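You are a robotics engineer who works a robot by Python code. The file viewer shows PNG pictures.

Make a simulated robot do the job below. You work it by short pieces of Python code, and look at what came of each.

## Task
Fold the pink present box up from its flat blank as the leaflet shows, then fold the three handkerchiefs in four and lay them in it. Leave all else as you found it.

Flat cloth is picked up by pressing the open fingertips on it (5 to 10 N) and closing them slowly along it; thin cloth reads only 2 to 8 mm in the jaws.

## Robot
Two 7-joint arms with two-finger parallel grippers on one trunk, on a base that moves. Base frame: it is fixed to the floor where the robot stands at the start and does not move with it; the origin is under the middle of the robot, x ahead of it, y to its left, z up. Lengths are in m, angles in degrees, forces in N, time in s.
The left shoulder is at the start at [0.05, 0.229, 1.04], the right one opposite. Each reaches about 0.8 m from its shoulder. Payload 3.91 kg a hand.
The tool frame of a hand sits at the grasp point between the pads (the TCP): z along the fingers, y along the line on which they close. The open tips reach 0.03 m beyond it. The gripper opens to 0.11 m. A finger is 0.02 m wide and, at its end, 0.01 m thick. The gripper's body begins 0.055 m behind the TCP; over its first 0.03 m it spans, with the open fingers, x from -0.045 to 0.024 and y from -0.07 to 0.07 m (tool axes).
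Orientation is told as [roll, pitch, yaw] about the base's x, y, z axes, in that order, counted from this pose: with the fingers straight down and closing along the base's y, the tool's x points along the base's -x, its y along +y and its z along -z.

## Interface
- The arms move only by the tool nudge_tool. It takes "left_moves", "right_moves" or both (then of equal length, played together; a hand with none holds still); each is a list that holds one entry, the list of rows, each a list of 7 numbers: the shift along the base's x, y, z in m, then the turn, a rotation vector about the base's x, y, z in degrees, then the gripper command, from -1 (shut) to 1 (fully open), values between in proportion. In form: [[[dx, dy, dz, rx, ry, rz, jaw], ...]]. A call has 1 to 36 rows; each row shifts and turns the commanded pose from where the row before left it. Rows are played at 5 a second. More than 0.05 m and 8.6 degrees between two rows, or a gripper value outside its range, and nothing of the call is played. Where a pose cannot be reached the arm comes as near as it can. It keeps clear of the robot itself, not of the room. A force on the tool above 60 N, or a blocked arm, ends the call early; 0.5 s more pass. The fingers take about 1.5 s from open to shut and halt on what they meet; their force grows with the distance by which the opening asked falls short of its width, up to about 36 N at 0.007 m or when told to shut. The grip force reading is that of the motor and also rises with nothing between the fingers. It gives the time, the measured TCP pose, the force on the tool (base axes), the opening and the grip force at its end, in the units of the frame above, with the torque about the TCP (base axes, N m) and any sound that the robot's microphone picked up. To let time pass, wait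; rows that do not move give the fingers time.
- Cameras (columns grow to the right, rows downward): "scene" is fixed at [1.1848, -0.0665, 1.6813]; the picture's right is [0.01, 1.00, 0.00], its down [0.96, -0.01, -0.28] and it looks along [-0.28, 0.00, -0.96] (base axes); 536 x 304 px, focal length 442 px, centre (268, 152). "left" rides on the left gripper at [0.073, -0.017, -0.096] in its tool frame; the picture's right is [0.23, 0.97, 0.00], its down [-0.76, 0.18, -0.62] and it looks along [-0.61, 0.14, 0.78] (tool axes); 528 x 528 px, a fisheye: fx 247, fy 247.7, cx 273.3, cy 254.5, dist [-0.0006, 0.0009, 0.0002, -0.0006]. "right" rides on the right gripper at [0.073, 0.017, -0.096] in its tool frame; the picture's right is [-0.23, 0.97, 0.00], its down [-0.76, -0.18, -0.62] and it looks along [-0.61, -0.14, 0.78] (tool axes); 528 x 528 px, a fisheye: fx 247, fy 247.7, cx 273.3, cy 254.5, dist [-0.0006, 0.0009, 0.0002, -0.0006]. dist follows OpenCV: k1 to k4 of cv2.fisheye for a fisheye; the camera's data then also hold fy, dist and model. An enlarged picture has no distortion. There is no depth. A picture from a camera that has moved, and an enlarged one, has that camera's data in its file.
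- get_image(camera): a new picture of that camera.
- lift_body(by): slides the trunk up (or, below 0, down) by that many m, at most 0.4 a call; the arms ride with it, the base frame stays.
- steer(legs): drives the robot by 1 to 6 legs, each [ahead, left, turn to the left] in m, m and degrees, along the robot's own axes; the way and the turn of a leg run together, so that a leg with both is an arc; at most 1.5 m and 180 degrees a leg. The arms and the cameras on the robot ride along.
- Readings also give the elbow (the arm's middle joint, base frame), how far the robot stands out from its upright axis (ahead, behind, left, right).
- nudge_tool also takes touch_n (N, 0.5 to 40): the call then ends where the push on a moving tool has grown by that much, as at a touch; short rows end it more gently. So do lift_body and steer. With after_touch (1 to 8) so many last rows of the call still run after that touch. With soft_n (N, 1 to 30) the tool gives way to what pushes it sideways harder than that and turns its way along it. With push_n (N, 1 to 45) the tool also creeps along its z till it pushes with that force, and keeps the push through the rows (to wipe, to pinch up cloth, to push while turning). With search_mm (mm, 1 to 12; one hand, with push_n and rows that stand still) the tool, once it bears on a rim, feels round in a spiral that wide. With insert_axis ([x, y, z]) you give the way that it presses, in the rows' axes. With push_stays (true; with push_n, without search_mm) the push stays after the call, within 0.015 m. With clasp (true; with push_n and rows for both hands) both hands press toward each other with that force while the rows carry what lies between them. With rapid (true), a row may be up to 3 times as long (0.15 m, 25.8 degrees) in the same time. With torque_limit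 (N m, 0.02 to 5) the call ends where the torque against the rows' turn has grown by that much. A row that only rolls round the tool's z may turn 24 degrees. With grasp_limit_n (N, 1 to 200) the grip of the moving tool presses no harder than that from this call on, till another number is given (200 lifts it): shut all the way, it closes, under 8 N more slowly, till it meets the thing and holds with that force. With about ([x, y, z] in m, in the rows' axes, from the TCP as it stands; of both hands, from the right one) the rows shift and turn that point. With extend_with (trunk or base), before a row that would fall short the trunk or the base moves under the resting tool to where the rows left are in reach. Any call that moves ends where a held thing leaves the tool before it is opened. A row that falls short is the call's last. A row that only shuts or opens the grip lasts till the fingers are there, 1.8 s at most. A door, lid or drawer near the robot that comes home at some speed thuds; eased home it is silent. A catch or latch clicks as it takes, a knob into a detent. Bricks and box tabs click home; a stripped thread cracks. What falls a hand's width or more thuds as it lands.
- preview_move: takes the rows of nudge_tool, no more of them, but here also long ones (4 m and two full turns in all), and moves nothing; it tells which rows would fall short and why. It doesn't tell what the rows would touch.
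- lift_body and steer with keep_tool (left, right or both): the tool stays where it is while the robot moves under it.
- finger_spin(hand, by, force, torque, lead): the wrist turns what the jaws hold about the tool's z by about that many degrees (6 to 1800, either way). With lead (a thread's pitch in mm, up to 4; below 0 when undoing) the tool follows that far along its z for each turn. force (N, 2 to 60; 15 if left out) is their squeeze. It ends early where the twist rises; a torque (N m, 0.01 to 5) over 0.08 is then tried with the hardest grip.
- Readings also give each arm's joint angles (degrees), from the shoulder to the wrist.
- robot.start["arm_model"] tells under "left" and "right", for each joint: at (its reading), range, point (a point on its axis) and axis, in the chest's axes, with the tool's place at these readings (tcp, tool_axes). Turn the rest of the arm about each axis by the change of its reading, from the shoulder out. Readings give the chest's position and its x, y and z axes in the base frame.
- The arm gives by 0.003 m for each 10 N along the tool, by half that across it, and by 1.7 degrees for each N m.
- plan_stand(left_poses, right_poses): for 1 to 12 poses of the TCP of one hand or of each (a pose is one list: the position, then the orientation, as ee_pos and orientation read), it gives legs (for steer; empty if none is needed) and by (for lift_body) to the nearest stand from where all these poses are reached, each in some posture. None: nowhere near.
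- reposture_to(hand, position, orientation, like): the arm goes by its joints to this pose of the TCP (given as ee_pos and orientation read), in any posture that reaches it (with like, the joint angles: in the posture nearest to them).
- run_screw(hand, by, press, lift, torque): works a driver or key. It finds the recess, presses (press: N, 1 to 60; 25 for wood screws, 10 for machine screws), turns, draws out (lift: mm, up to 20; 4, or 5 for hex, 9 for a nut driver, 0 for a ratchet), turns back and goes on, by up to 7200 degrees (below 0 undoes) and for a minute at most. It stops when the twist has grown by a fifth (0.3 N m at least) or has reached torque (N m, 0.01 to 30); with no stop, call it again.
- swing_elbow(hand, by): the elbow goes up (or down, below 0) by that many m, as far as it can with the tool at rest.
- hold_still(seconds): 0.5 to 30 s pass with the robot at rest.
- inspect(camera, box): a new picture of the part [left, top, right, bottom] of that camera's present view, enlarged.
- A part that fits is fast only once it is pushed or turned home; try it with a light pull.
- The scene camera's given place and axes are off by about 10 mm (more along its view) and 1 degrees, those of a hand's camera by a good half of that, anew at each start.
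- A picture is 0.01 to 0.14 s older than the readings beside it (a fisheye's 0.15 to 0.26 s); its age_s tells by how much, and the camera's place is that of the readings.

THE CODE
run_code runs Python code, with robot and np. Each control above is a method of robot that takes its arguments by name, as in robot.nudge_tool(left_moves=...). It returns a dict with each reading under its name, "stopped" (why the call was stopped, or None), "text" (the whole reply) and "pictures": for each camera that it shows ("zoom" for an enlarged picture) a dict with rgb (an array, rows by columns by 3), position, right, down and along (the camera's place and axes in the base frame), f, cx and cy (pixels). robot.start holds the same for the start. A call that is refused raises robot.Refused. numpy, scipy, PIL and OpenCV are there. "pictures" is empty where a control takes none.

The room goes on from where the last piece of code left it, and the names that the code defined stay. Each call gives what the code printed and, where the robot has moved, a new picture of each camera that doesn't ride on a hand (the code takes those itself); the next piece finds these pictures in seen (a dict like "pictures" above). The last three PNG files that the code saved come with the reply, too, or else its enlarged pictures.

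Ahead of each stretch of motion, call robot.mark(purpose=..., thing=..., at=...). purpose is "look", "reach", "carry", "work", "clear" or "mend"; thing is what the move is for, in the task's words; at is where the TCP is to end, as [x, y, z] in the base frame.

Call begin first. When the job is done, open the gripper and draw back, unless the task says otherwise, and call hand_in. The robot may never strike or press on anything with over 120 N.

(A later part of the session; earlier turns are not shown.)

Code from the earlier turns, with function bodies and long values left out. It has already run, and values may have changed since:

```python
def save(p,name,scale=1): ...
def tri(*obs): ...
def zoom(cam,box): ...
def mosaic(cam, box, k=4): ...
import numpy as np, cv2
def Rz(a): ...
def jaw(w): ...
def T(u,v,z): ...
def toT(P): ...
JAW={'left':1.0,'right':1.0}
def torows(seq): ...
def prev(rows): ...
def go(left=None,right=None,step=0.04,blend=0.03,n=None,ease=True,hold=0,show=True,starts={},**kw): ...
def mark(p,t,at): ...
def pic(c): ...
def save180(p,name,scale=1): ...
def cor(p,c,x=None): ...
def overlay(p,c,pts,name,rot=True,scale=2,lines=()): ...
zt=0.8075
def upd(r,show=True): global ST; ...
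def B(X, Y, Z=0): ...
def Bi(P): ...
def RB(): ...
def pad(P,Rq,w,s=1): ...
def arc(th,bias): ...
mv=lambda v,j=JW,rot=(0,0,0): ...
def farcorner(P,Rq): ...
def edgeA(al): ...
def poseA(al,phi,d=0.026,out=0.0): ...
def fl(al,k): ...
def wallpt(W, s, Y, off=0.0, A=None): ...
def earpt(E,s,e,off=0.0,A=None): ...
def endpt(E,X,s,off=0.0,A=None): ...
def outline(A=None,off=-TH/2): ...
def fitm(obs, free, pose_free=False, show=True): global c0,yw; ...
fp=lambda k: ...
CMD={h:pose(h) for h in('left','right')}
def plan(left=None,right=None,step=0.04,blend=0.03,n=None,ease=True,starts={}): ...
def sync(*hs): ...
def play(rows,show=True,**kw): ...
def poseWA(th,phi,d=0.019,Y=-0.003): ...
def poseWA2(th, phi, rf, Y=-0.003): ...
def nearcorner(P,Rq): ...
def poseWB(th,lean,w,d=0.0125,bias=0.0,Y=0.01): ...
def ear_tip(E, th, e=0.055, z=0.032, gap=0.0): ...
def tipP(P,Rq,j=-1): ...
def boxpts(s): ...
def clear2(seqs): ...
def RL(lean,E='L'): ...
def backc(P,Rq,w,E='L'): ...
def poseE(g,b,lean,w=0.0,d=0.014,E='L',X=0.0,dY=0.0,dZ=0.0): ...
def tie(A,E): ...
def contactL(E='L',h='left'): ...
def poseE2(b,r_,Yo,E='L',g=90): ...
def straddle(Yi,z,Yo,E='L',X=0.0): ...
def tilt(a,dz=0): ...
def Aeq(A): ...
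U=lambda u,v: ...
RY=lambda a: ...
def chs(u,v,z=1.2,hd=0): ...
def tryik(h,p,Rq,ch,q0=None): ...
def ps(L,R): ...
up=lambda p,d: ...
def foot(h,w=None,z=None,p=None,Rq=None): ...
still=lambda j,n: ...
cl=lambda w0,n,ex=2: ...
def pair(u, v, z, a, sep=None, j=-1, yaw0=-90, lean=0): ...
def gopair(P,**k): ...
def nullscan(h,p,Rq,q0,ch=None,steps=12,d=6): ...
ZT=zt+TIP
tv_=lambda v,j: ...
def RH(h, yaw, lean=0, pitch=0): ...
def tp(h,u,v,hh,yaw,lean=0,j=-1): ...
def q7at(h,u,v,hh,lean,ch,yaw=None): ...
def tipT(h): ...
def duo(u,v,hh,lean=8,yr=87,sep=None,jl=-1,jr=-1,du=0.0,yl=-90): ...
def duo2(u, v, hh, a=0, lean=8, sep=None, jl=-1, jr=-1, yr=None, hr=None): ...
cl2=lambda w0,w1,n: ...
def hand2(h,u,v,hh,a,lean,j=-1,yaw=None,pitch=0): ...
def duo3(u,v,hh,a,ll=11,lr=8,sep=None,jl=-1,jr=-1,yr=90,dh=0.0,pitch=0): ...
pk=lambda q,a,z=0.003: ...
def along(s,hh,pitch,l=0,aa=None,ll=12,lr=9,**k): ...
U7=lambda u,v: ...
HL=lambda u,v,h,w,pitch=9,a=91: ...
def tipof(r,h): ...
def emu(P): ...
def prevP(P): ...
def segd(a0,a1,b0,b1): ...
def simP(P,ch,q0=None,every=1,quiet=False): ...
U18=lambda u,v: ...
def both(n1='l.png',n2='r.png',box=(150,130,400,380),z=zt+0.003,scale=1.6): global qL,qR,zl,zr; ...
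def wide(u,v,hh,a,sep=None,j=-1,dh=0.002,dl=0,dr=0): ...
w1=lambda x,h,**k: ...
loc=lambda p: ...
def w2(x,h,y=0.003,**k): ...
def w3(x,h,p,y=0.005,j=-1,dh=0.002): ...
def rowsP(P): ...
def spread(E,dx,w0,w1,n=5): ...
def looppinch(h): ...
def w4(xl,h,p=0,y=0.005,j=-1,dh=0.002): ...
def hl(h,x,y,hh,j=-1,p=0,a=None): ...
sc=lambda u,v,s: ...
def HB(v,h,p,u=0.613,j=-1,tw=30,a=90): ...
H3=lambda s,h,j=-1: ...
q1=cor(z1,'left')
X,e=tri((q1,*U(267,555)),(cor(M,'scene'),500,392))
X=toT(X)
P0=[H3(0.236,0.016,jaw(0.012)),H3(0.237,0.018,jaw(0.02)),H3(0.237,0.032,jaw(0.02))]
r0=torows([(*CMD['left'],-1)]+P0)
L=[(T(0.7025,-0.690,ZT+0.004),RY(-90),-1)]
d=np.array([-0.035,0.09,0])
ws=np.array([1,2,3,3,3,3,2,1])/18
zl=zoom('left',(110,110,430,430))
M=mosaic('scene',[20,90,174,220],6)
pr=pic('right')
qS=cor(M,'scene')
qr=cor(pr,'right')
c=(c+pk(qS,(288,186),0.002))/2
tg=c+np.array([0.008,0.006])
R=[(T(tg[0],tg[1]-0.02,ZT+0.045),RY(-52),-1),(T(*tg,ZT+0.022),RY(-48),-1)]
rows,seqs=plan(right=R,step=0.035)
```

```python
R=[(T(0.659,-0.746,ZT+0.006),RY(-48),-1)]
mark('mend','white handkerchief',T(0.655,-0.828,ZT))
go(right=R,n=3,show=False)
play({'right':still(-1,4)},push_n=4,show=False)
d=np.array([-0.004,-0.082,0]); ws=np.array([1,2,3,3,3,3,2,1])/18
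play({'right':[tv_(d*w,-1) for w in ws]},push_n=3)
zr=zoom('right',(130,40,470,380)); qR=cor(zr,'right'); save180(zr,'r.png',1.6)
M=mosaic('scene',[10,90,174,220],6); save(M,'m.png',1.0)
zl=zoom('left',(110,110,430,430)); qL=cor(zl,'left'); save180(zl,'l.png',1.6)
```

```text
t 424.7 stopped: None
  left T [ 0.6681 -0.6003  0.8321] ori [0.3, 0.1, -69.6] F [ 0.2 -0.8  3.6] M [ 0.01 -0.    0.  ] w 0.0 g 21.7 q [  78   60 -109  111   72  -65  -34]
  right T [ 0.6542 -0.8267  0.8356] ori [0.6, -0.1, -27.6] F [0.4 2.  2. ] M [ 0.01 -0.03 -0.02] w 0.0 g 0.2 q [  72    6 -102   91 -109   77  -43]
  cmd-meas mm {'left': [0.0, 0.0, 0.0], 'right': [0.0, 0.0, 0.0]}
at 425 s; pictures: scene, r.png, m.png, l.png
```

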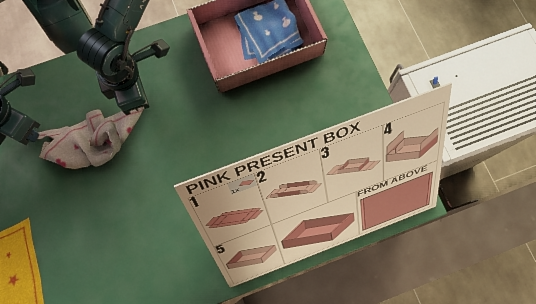

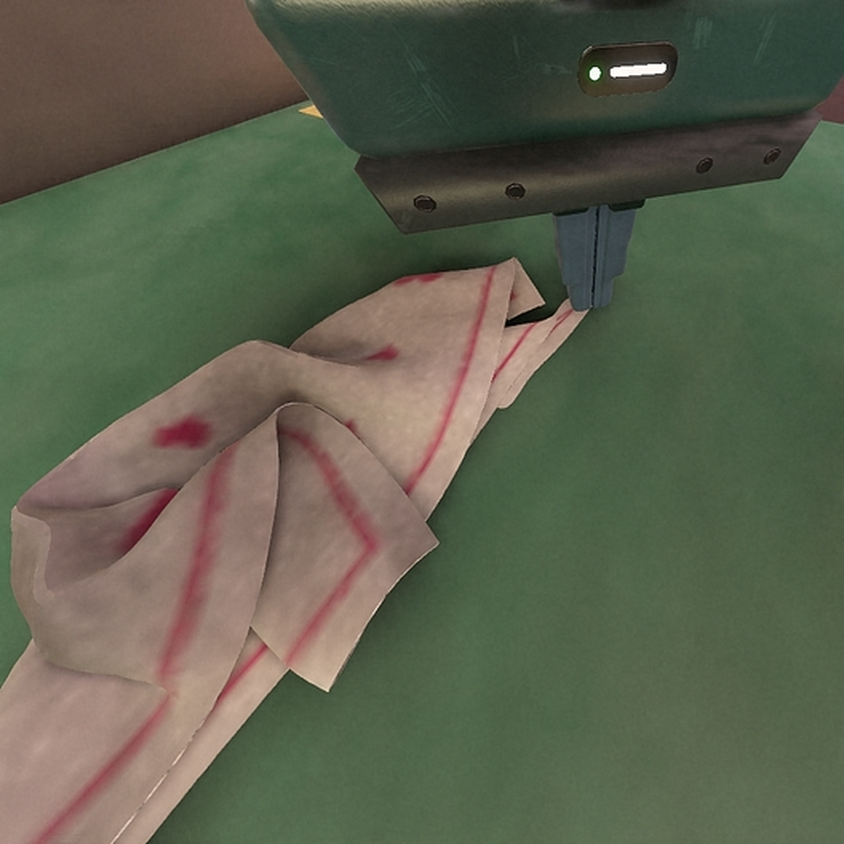

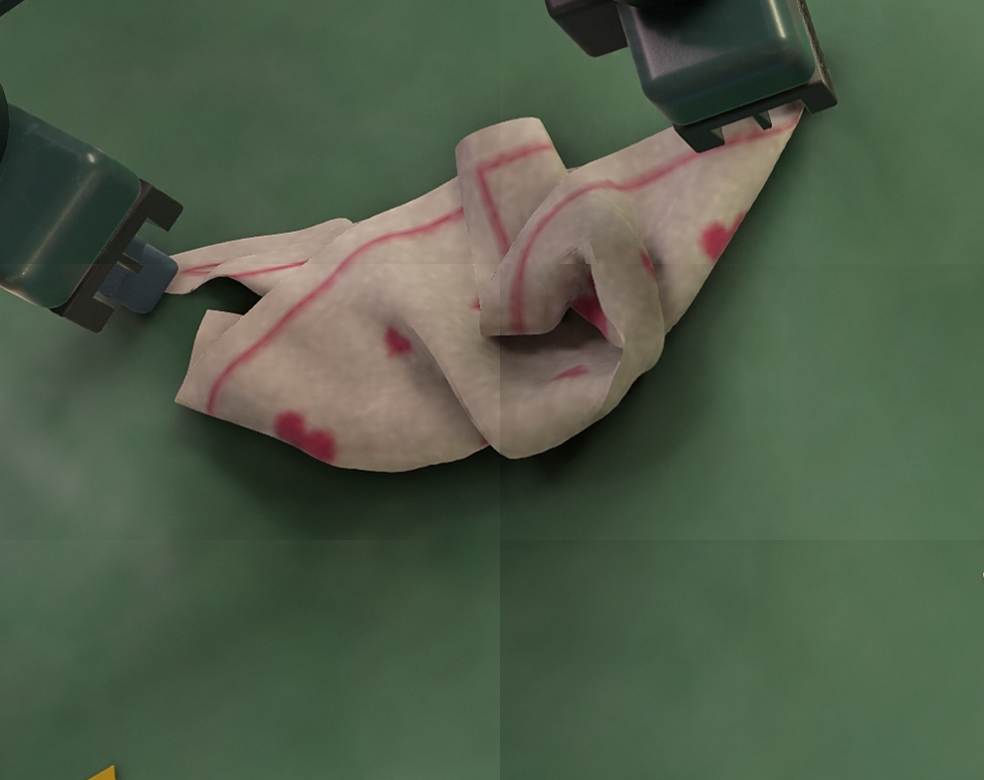

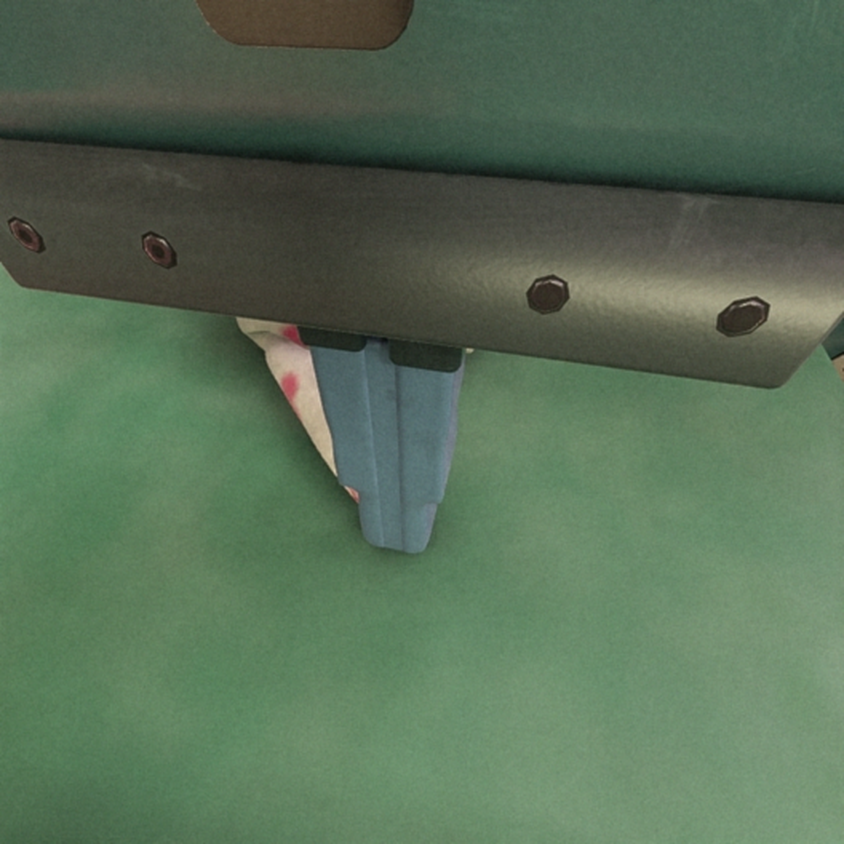

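```python
j=jaw(0.032)
L=[(T(0.668,-0.601,ZT+0.012),RY(-90),-1),(T(0.674,-0.607,ZT+0.026),RY(-92),j)]
R=[(T(0.654,-0.826,ZT+0.016),RY(-50),-1),(T(0.657,-0.820,ZT+0.028),RY(-92),j)]
mark('mend','white handkerchief',L[-1][0])
go(L,R,step=0.045,blend=0.005); sync()
both(box=(180,150,370,340),z=zt+0.002)
M=mosaic('scene',[10,90,174,220],6); save(M,'m.png',1.0)
```

```text
t 426.9 stopped: None
  left T [ 0.6745 -0.6062  0.8568] ori [0.1, -0.3, -71.7] F [-0.1 -0.2  0.2] M [0.02 0.   0.01] w 0.032 g 0.1 q [  80   60 -107  112   75  -68  -36]
  right T [ 0.6574 -0.821   0.8589] ori [-0.6, 0.1, -71.7] F [-0.2  0.1 -0.6] M [-0.01 -0.03 -0.01] w 0.0331 g 0.1 q [  71    6  -96   91 -109   83   -1]
  cmd-meas mm {'left': [-0.5, -0.8, 1.7], 'right': [-0.4, 1.0, 1.6]}
at 427 s; pictures: scene, l.png, r.png, m.png
```

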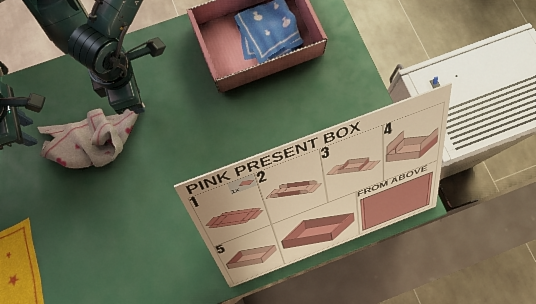

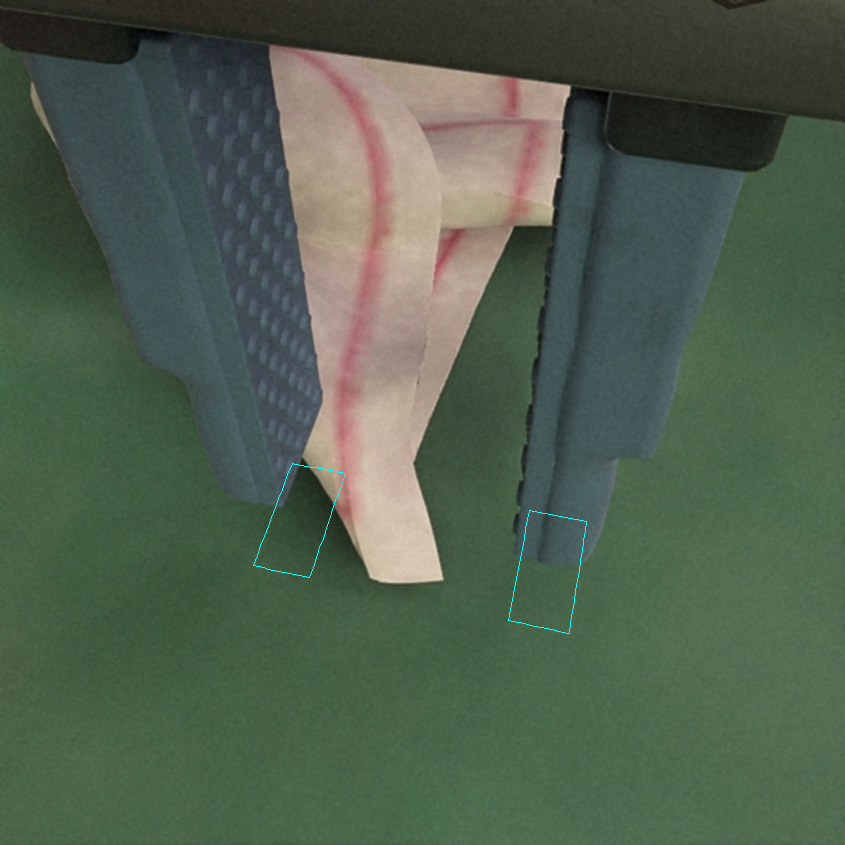

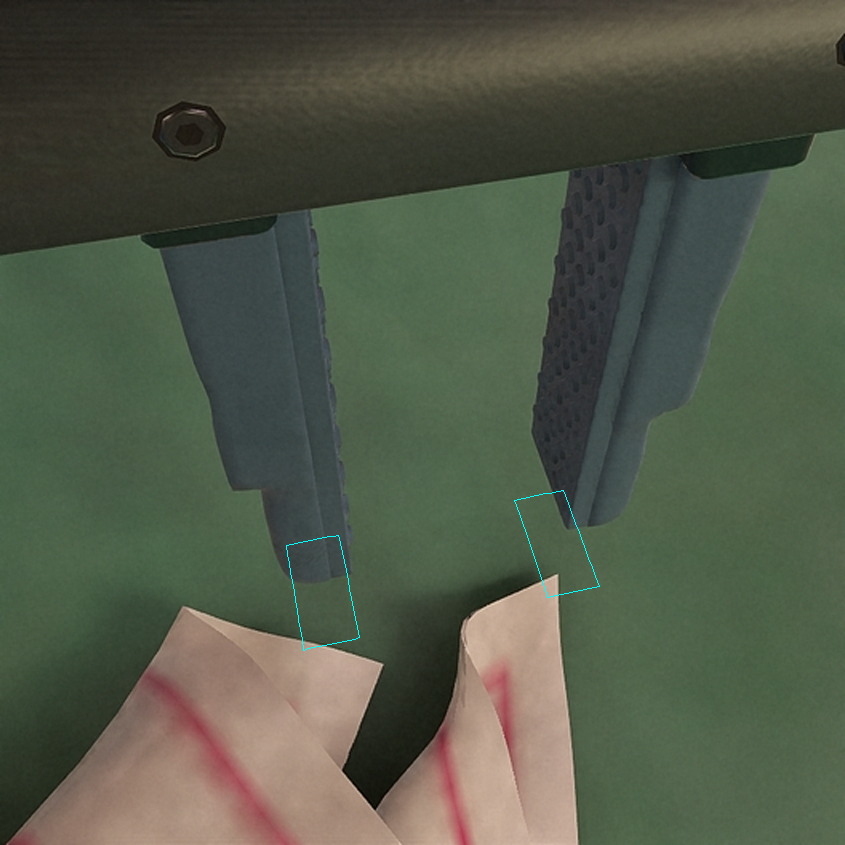

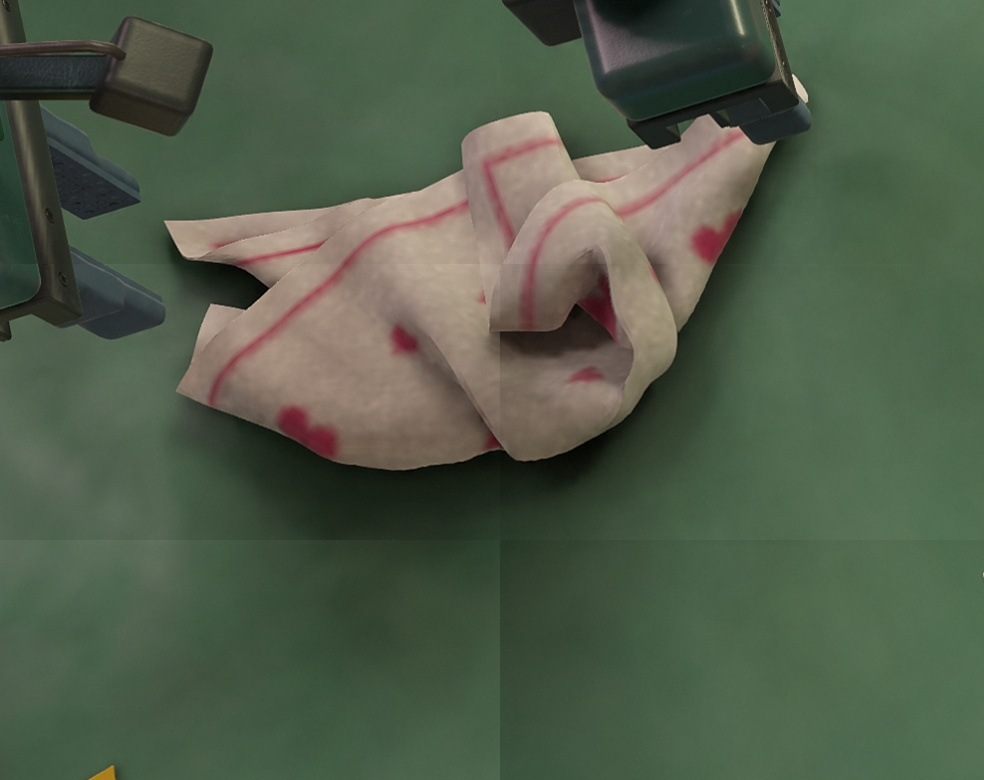

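```python
qS=cor(M,'scene')
for a in [(557,575),(465,620),(443,730),(570,760),(383,663),(345,765)]: print('R',a,pk(qR,U(*a),0.002),pk(qR,U(*a),0.01))
for a,b in (((557,575),(163,221)),((465,620),(188,259)),((383,663),(211,304))):
    X,e=tri((qR,*U(*a)),(qS,*b)); print(toT(X)-[0,0,zt],e)
for a in [(443,580),(372,578),(415,462),(305,460)]: print('L',a,pk(qL,U(*a),0.002),pk(qL,U(*a),0.01))
print(tipT('left'),tipT('right'))
```

```text
R (557, 575) [ 0.6378 -0.8138] [ 0.6401 -0.8102]
R (465, 620) [ 0.6559 -0.8099] [ 0.6573 -0.8065]
R (443, 730) [ 0.6646 -0.793 ] [ 0.6656 -0.7905]
R (570, 760) [ 0.6467 -0.7834] [ 0.6486 -0.7814]
R (383, 663) [ 0.6712 -0.8061] [ 0.6718 -0.803 ]
R (345, 765) [ 0.6808 -0.7918] [ 0.6809 -0.7894]
[ 0.6356 -0.8168 -0.0052] [0.0002 0.0002]
[ 0.656  -0.8089  0.0029] [0.0005 0.0005]
[ 0.6706 -0.8085 -0.0053] [0.0004 0.0004]
L (443, 580) [ 0.6698 -0.6005] [ 0.6691 -0.5967]
L (372, 578) [ 0.681  -0.5987] [ 0.6796 -0.595 ]
L (415, 462) [ 0.6787 -0.6214] [ 0.6775 -0.6164]
L (305, 460) [ 0.6975 -0.6182] [ 0.6952 -0.6134]
[ 0.6745 -0.6064  0.0243] [ 0.6571 -0.8209  0.0264]
at 427 s; pictures: none, as the robot has not moved
```

```python
jl,jr=jaw(0.030),jaw(0.023)
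L=[(T(0.680,-0.609,ZT+0.016),RY(-72),jl),(T(0.681,-0.609,ZT+0.004),RY(-70),jl)]
R=[(T(0.648,-0.807,ZT+0.018),RY(-104),jr),(T(0.648,-0.807,ZT+0.006),RY(-105),jr)]
mark('mend','white handkerchief',L[-1][0])
go(L,R,step=0.03,blend=0.005,show=False)
play({'left':still(jl,4),'right':still(jr,4)},push_n=5,show=False)
r=play({'left':cl2(0.030,0.014,3),'right':cl2(0.023,0.013,3)},push_n=5,grasp_limit_n=30)
both(box=(180,150,370,340),z=zt+0.002)
```

```text
t 432.0 stopped: None
  left T [ 0.6823 -0.609   0.8309] ori [0.2, 0.3, -49.8] F [2.  2.2 7.5] M [ 0.09 -0.1   0.06] w 0.0021 g 36.4 q [  76   58 -105  108   73  -67  -15]
  right T [ 0.6461 -0.8056  0.8344] ori [-0.1, 0.1, -84.8] F [-4.1  0.4  3.7] M [0.04 0.18 0.05] w 0.0016 g 36.0 q [  67    3  -97   88 -112   82   13]
  cmd-meas mm {'left': [0.0, 0.0, 0.0], 'right': [0.0, 0.0, 0.0]}
at 432 s; pictures: scene, l.png, r.png
```

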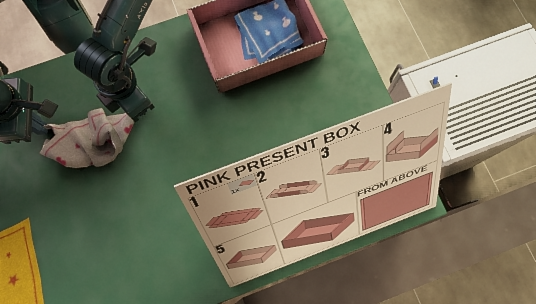

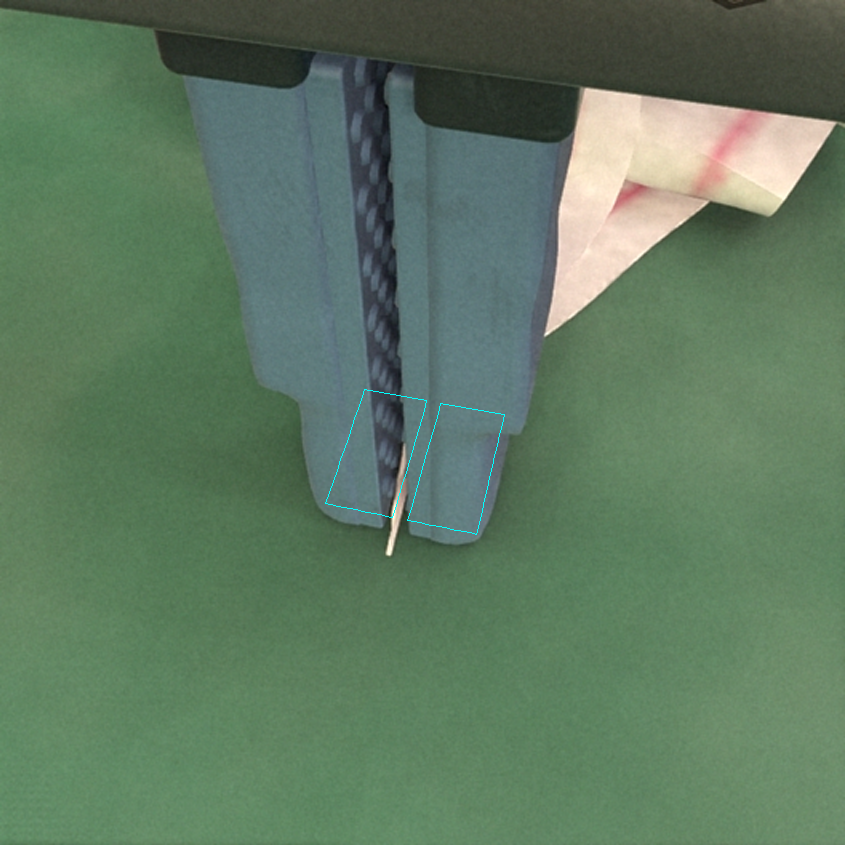

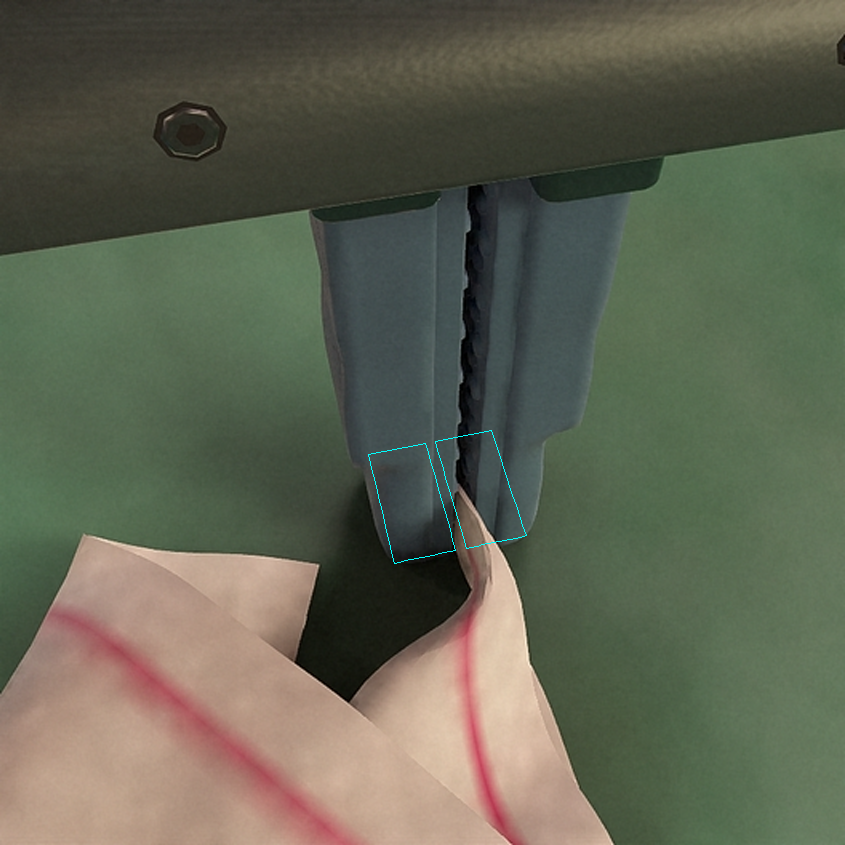

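```python
def w5(u,v,hh,a,sep,yl=0,yr=0,j=-1,p=0,dh=0.002):
    d=(Rz(a)@np.array([0,sep/2,0]))[:2]; c=np.array([u,v])
    return hand2('left',*(c+d),hh,a,0,j,-90+yl,p),hand2('right',*(c-d),hh+dh,a,0,j,-90+yr,p)
P=[w5(0.650,-0.709,0.012,-10,0.204,28,-5),w5(0.61,-0.712,0.04,-10,0.21,18,-4),w5(0.60,-0.73,0.12,-10,0.214,8,-2),w5(0.62,-0.77,0.22,-10,0.216,0,0),w5(0.63,-0.80,0.275,-10,0.216,0,0)]
rows,seqs=gopair(P,step=0.024,blend=0.04); t=prev(rows); print(len(rows['left']),t,clear2(seqs).min())
if 'every row' in t:
    mark('mend','white handkerchief',P[-1][0][0])
    play(rows); sync()
    both(box=(130,60,420,350))
    M=mosaic('scene',[0,20,134,170],5); save(M,'m.png',1.1)
```

```text
16 every row is in reach 0.04634465764896023
t 435.7 stopped: None
  left T [ 0.6476 -0.6943  1.1052] ori [-0.5, 0.0, -79.7] F [ 0.1 -0.6  0.1] M [0.03 0.03 0.03] w 0.0018 g 36.0 q [105  51 -87 122 106 -98 -28]
  right T [ 0.6135 -0.9077  1.1069] ori [0.2, -0.4, -79.9] F [ 0.1  0.5 -0.3] M [-0.03  0.   -0.02] w 0.0016 g 36.1 q [100  22 -80 116 -76  99  16]
  cmd-meas mm {'left': [1.1, 0.7, 2.3], 'right': [-2.2, 1.4, 2.6]}
at 437 s; pictures: scene, l.png, r.png, m.png
```

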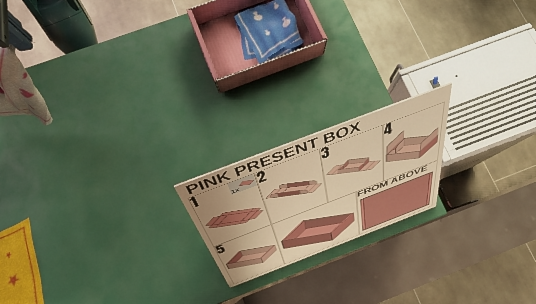

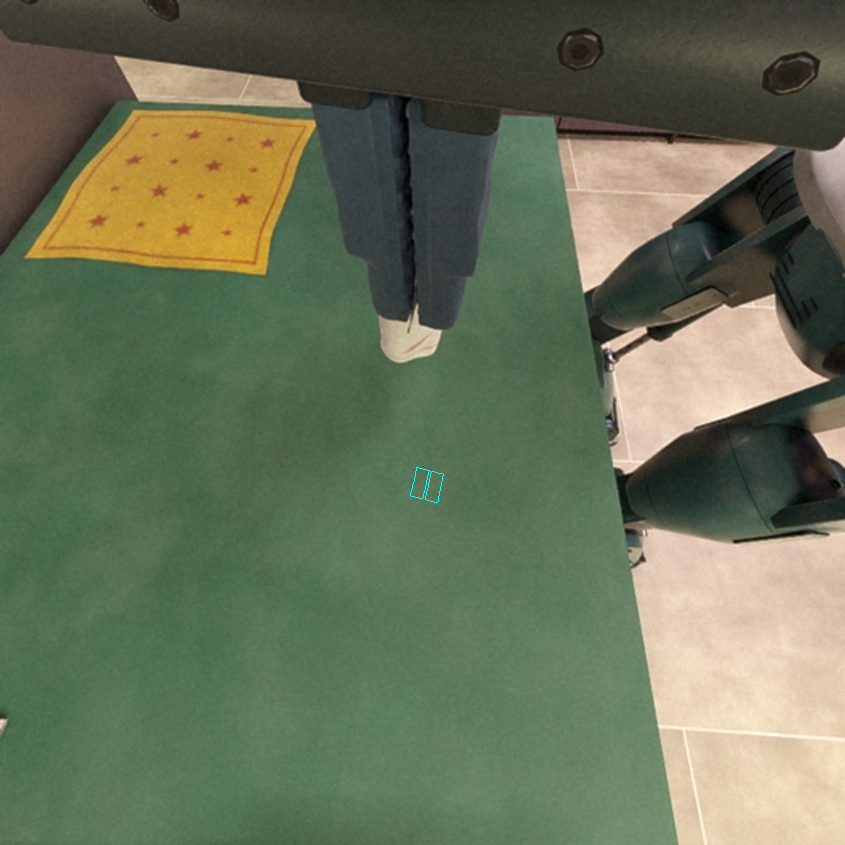

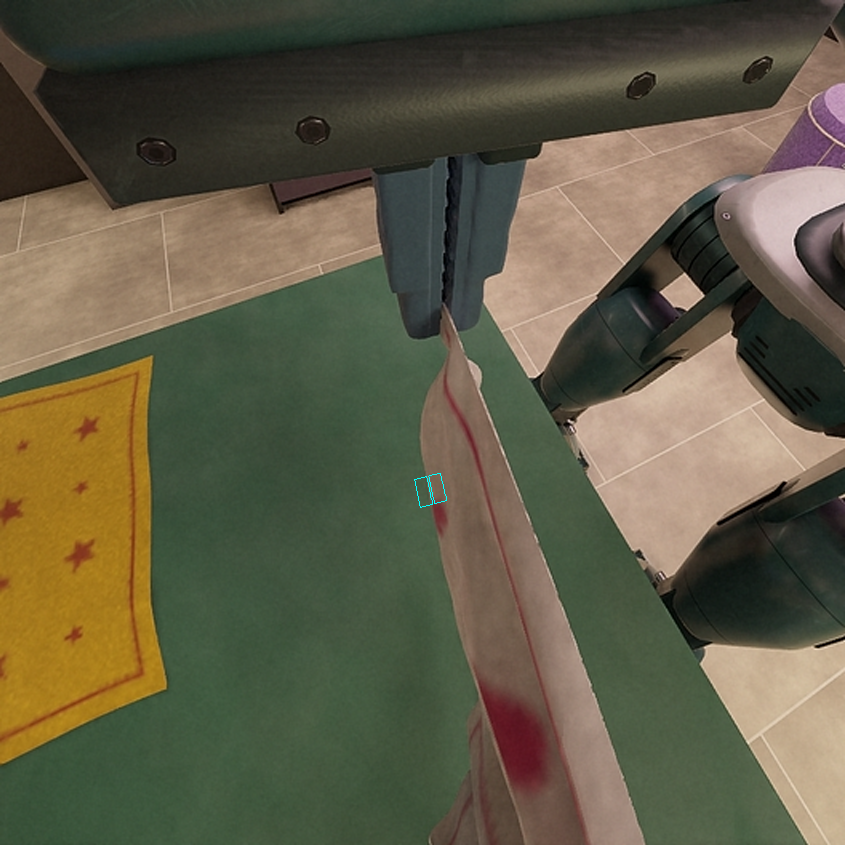

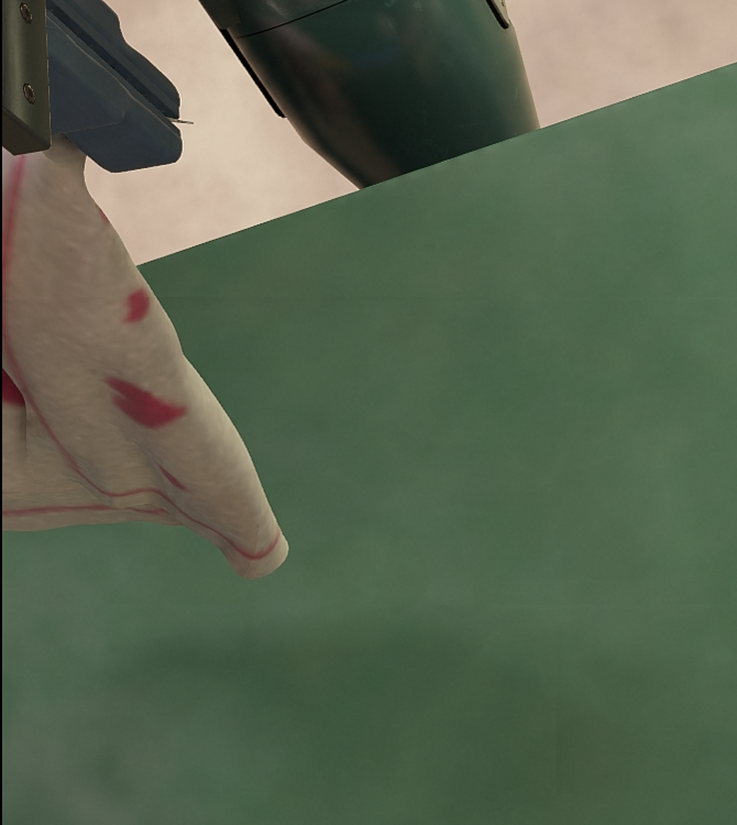

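```python
pr=pic('right'); save180(pr,'r.png',1.7)
z=zoom('right',(190,0,330,140)); save180(z,'z1.png',1.6)
z=zoom('left',(240,170,320,250)); save180(z,'z2.png',1.6)
```

```text
at 438 s; pictures: r.png, z1.png, z2.png
```

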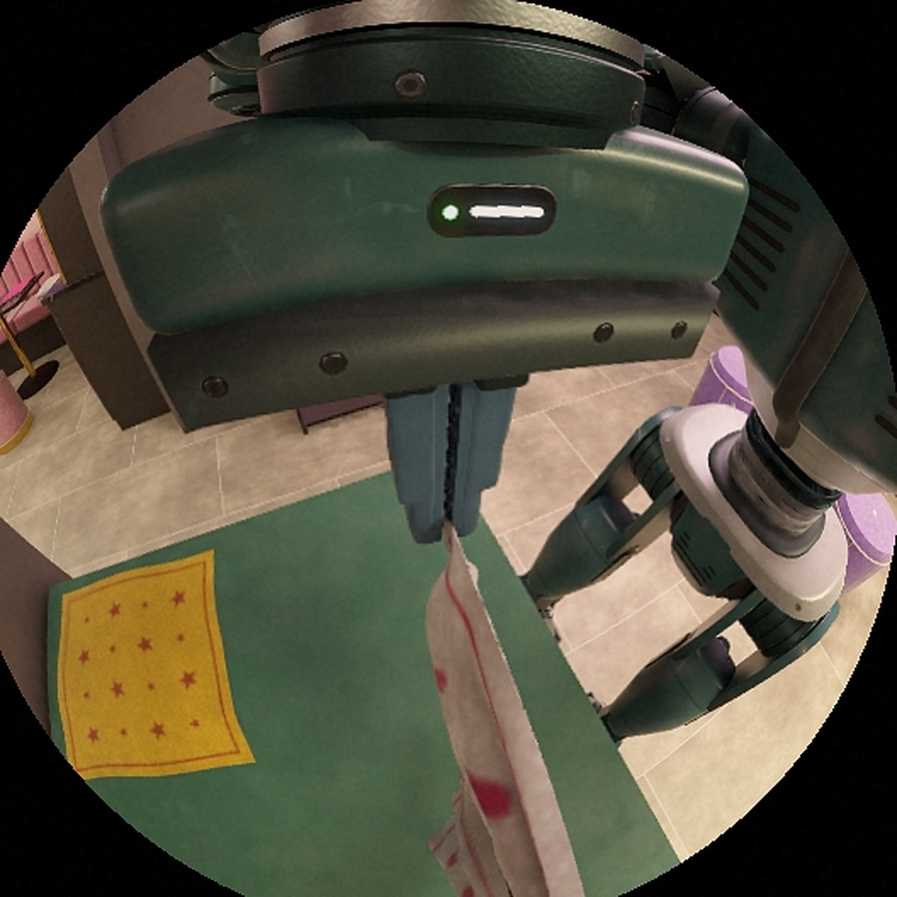

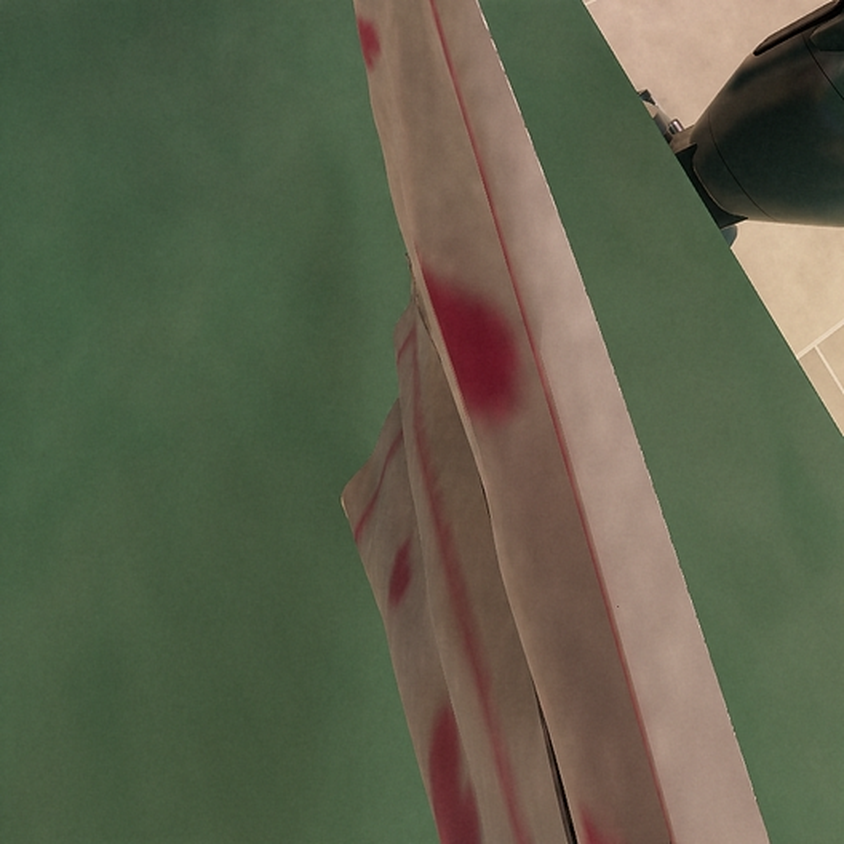

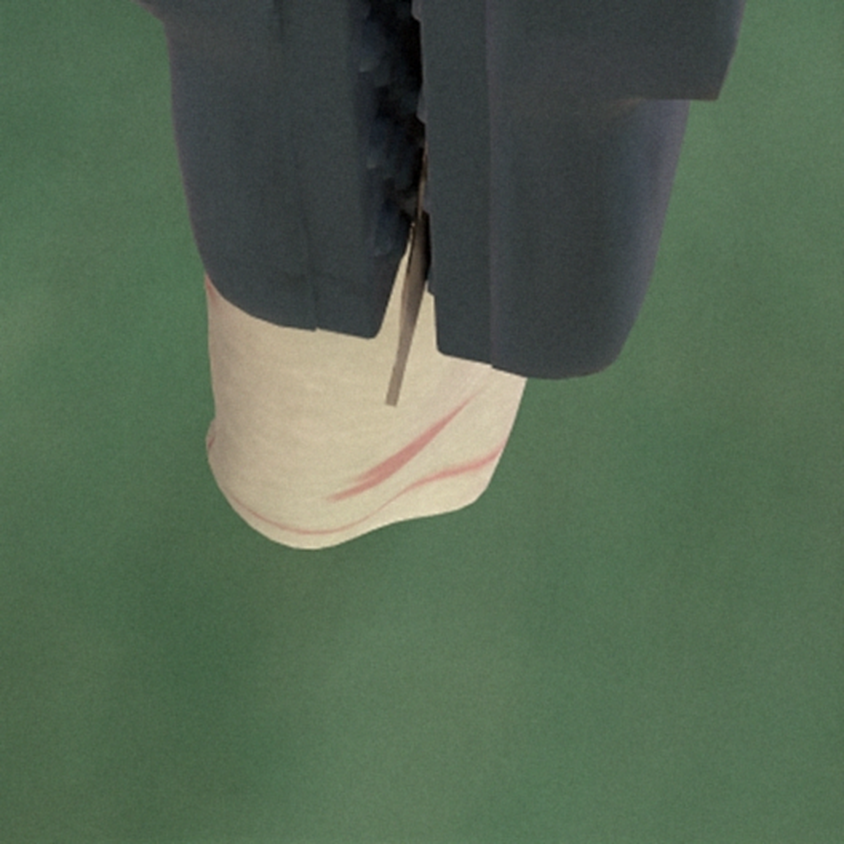

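```python
P=[w5(0.70,-0.80,0.277,-8,0.212,30,-20),w5(0.785,-0.80,0.272,-6,0.208,58,-35)]
rows,seqs=gopair(P,step=0.035,blend=0.04); t=prev(rows); print(len(rows['left']),t,clear2(seqs).min())
if 'every row' in t:
    mark('mend','white handkerchief',P[-1][0][0])
    play(rows)
    both(box=(130,60,420,350))
    M=mosaic('scene',[0,90,134,240],5); save(M,'m.png',1.1)
```

```text
13 every row is in reach 0.05527840883712794
t 440.6 stopped: None
  left T [ 0.7953 -0.6961  1.1041] ori [0.0, 0.0, -17.9] F [ 0.1 -1.3  0.4] M [-0.02  0.05 -0.04] w 0.0018 g 36.0 q [105  36 -94  86 102 -95  12]
  right T [ 0.7743 -0.9029  1.1063] ori [0.0, 0.1, -110.4] F [ 0.1  1.4 -0.5] M [-0.   -0.01  0.05] w 0.0016 g 36.0 q [ 99  14 -85  79 -82  99  16]
  cmd-meas mm {'left': [0.6, -0.5, 0.4], 'right': [-0.2, -0.5, 0.2]}
at 441 s; pictures: scene, l.png, r.png, m.png
```

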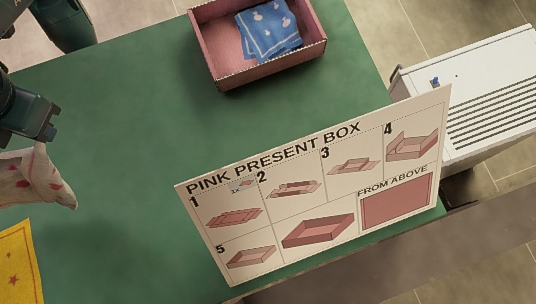

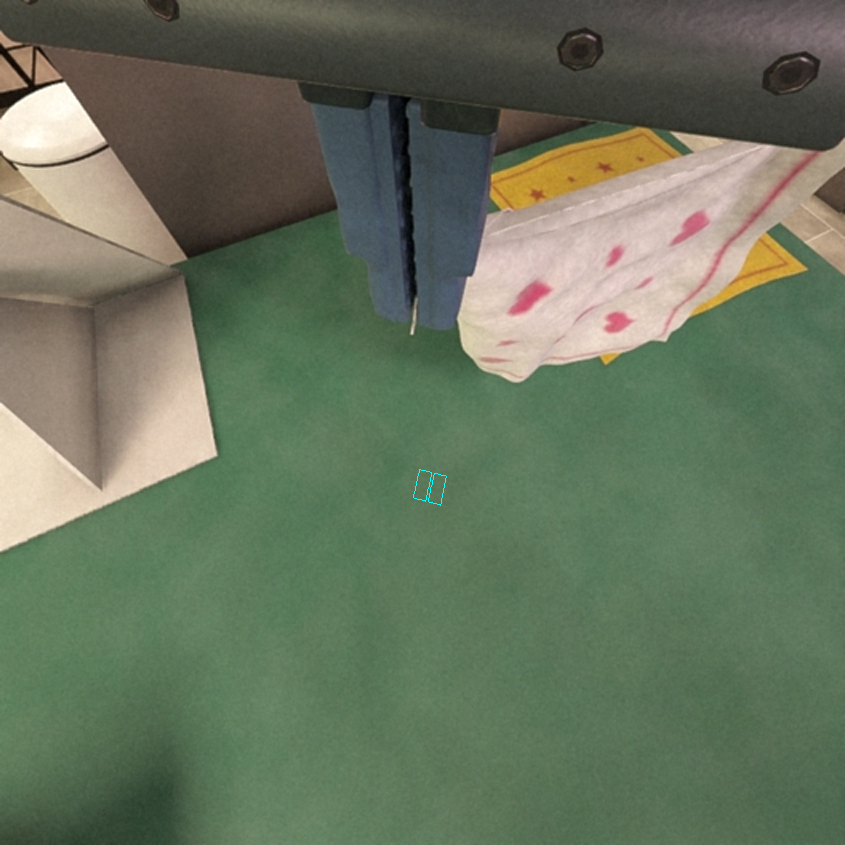

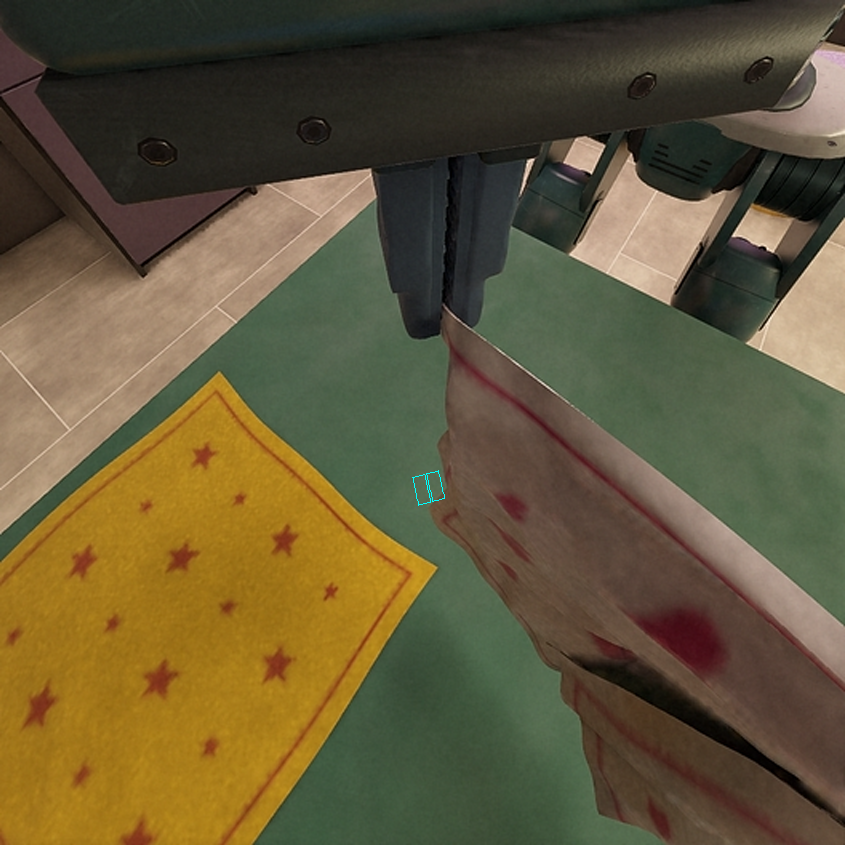

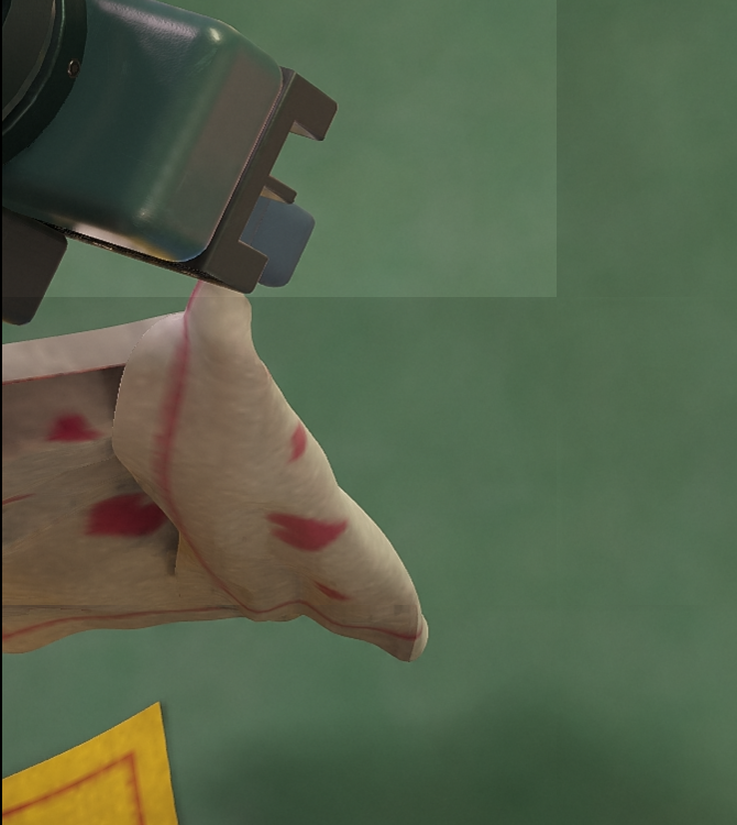

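```python
P=[w5(0.782,-0.80,0.24,-6,0.207,56,-35),w5(0.745,-0.80,0.198,-5,0.207,54,-36),w5(0.67,-0.80,0.122,-4,0.208,50,-37),w5(0.595,-0.80,0.052,-3,0.209,46,-38),w5(0.558,-0.80,0.014,-3,0.21,42,-38),w5(0.552,-0.80,0.006,-3,0.21,42,-38)]
rows,seqs=gopair(P,step=0.02,blend=0.03); t=prev(rows); print(len(rows['left']),t,clear2(seqs).min())
if 'every row' in t:
    mark('mend','white handkerchief',P[-1][0][0])
    play(rows)
    pl=pic('left'); pr=pic('right'); save180(pl,'l.png',1.6); save180(pr,'r.png',1.6)
    M=mosaic('scene',[0,50,150,210],5); save(M,'m.png',1.1)
```

```text
21 every row is in reach 0.055945239229096444
t 445.8 stopped: None
  left T [ 0.557  -0.6954  0.8387] ori [0.1, 0.0, -30.7] F [ 0.5 -1.   0.5] M [0.05 0.07 0.  ] w 0.0018 g 35.9 q [  76   52 -115  132   57  -71   38]
  right T [ 0.5461 -0.9045  0.8407] ori [0.1, 0.0, -110.8] F [ 0.1  0.9 -0.4] M [-0.01  0.    0.03] w 0.0016 g 35.2 q [  72   19 -109  121 -118   79   58]
  cmd-meas mm {'left': [0.5, 0.3, -0.2], 'right': [0.4, -0.3, -0.2]}
at 446 s; pictures: scene, l.png, r.png, m.png
```

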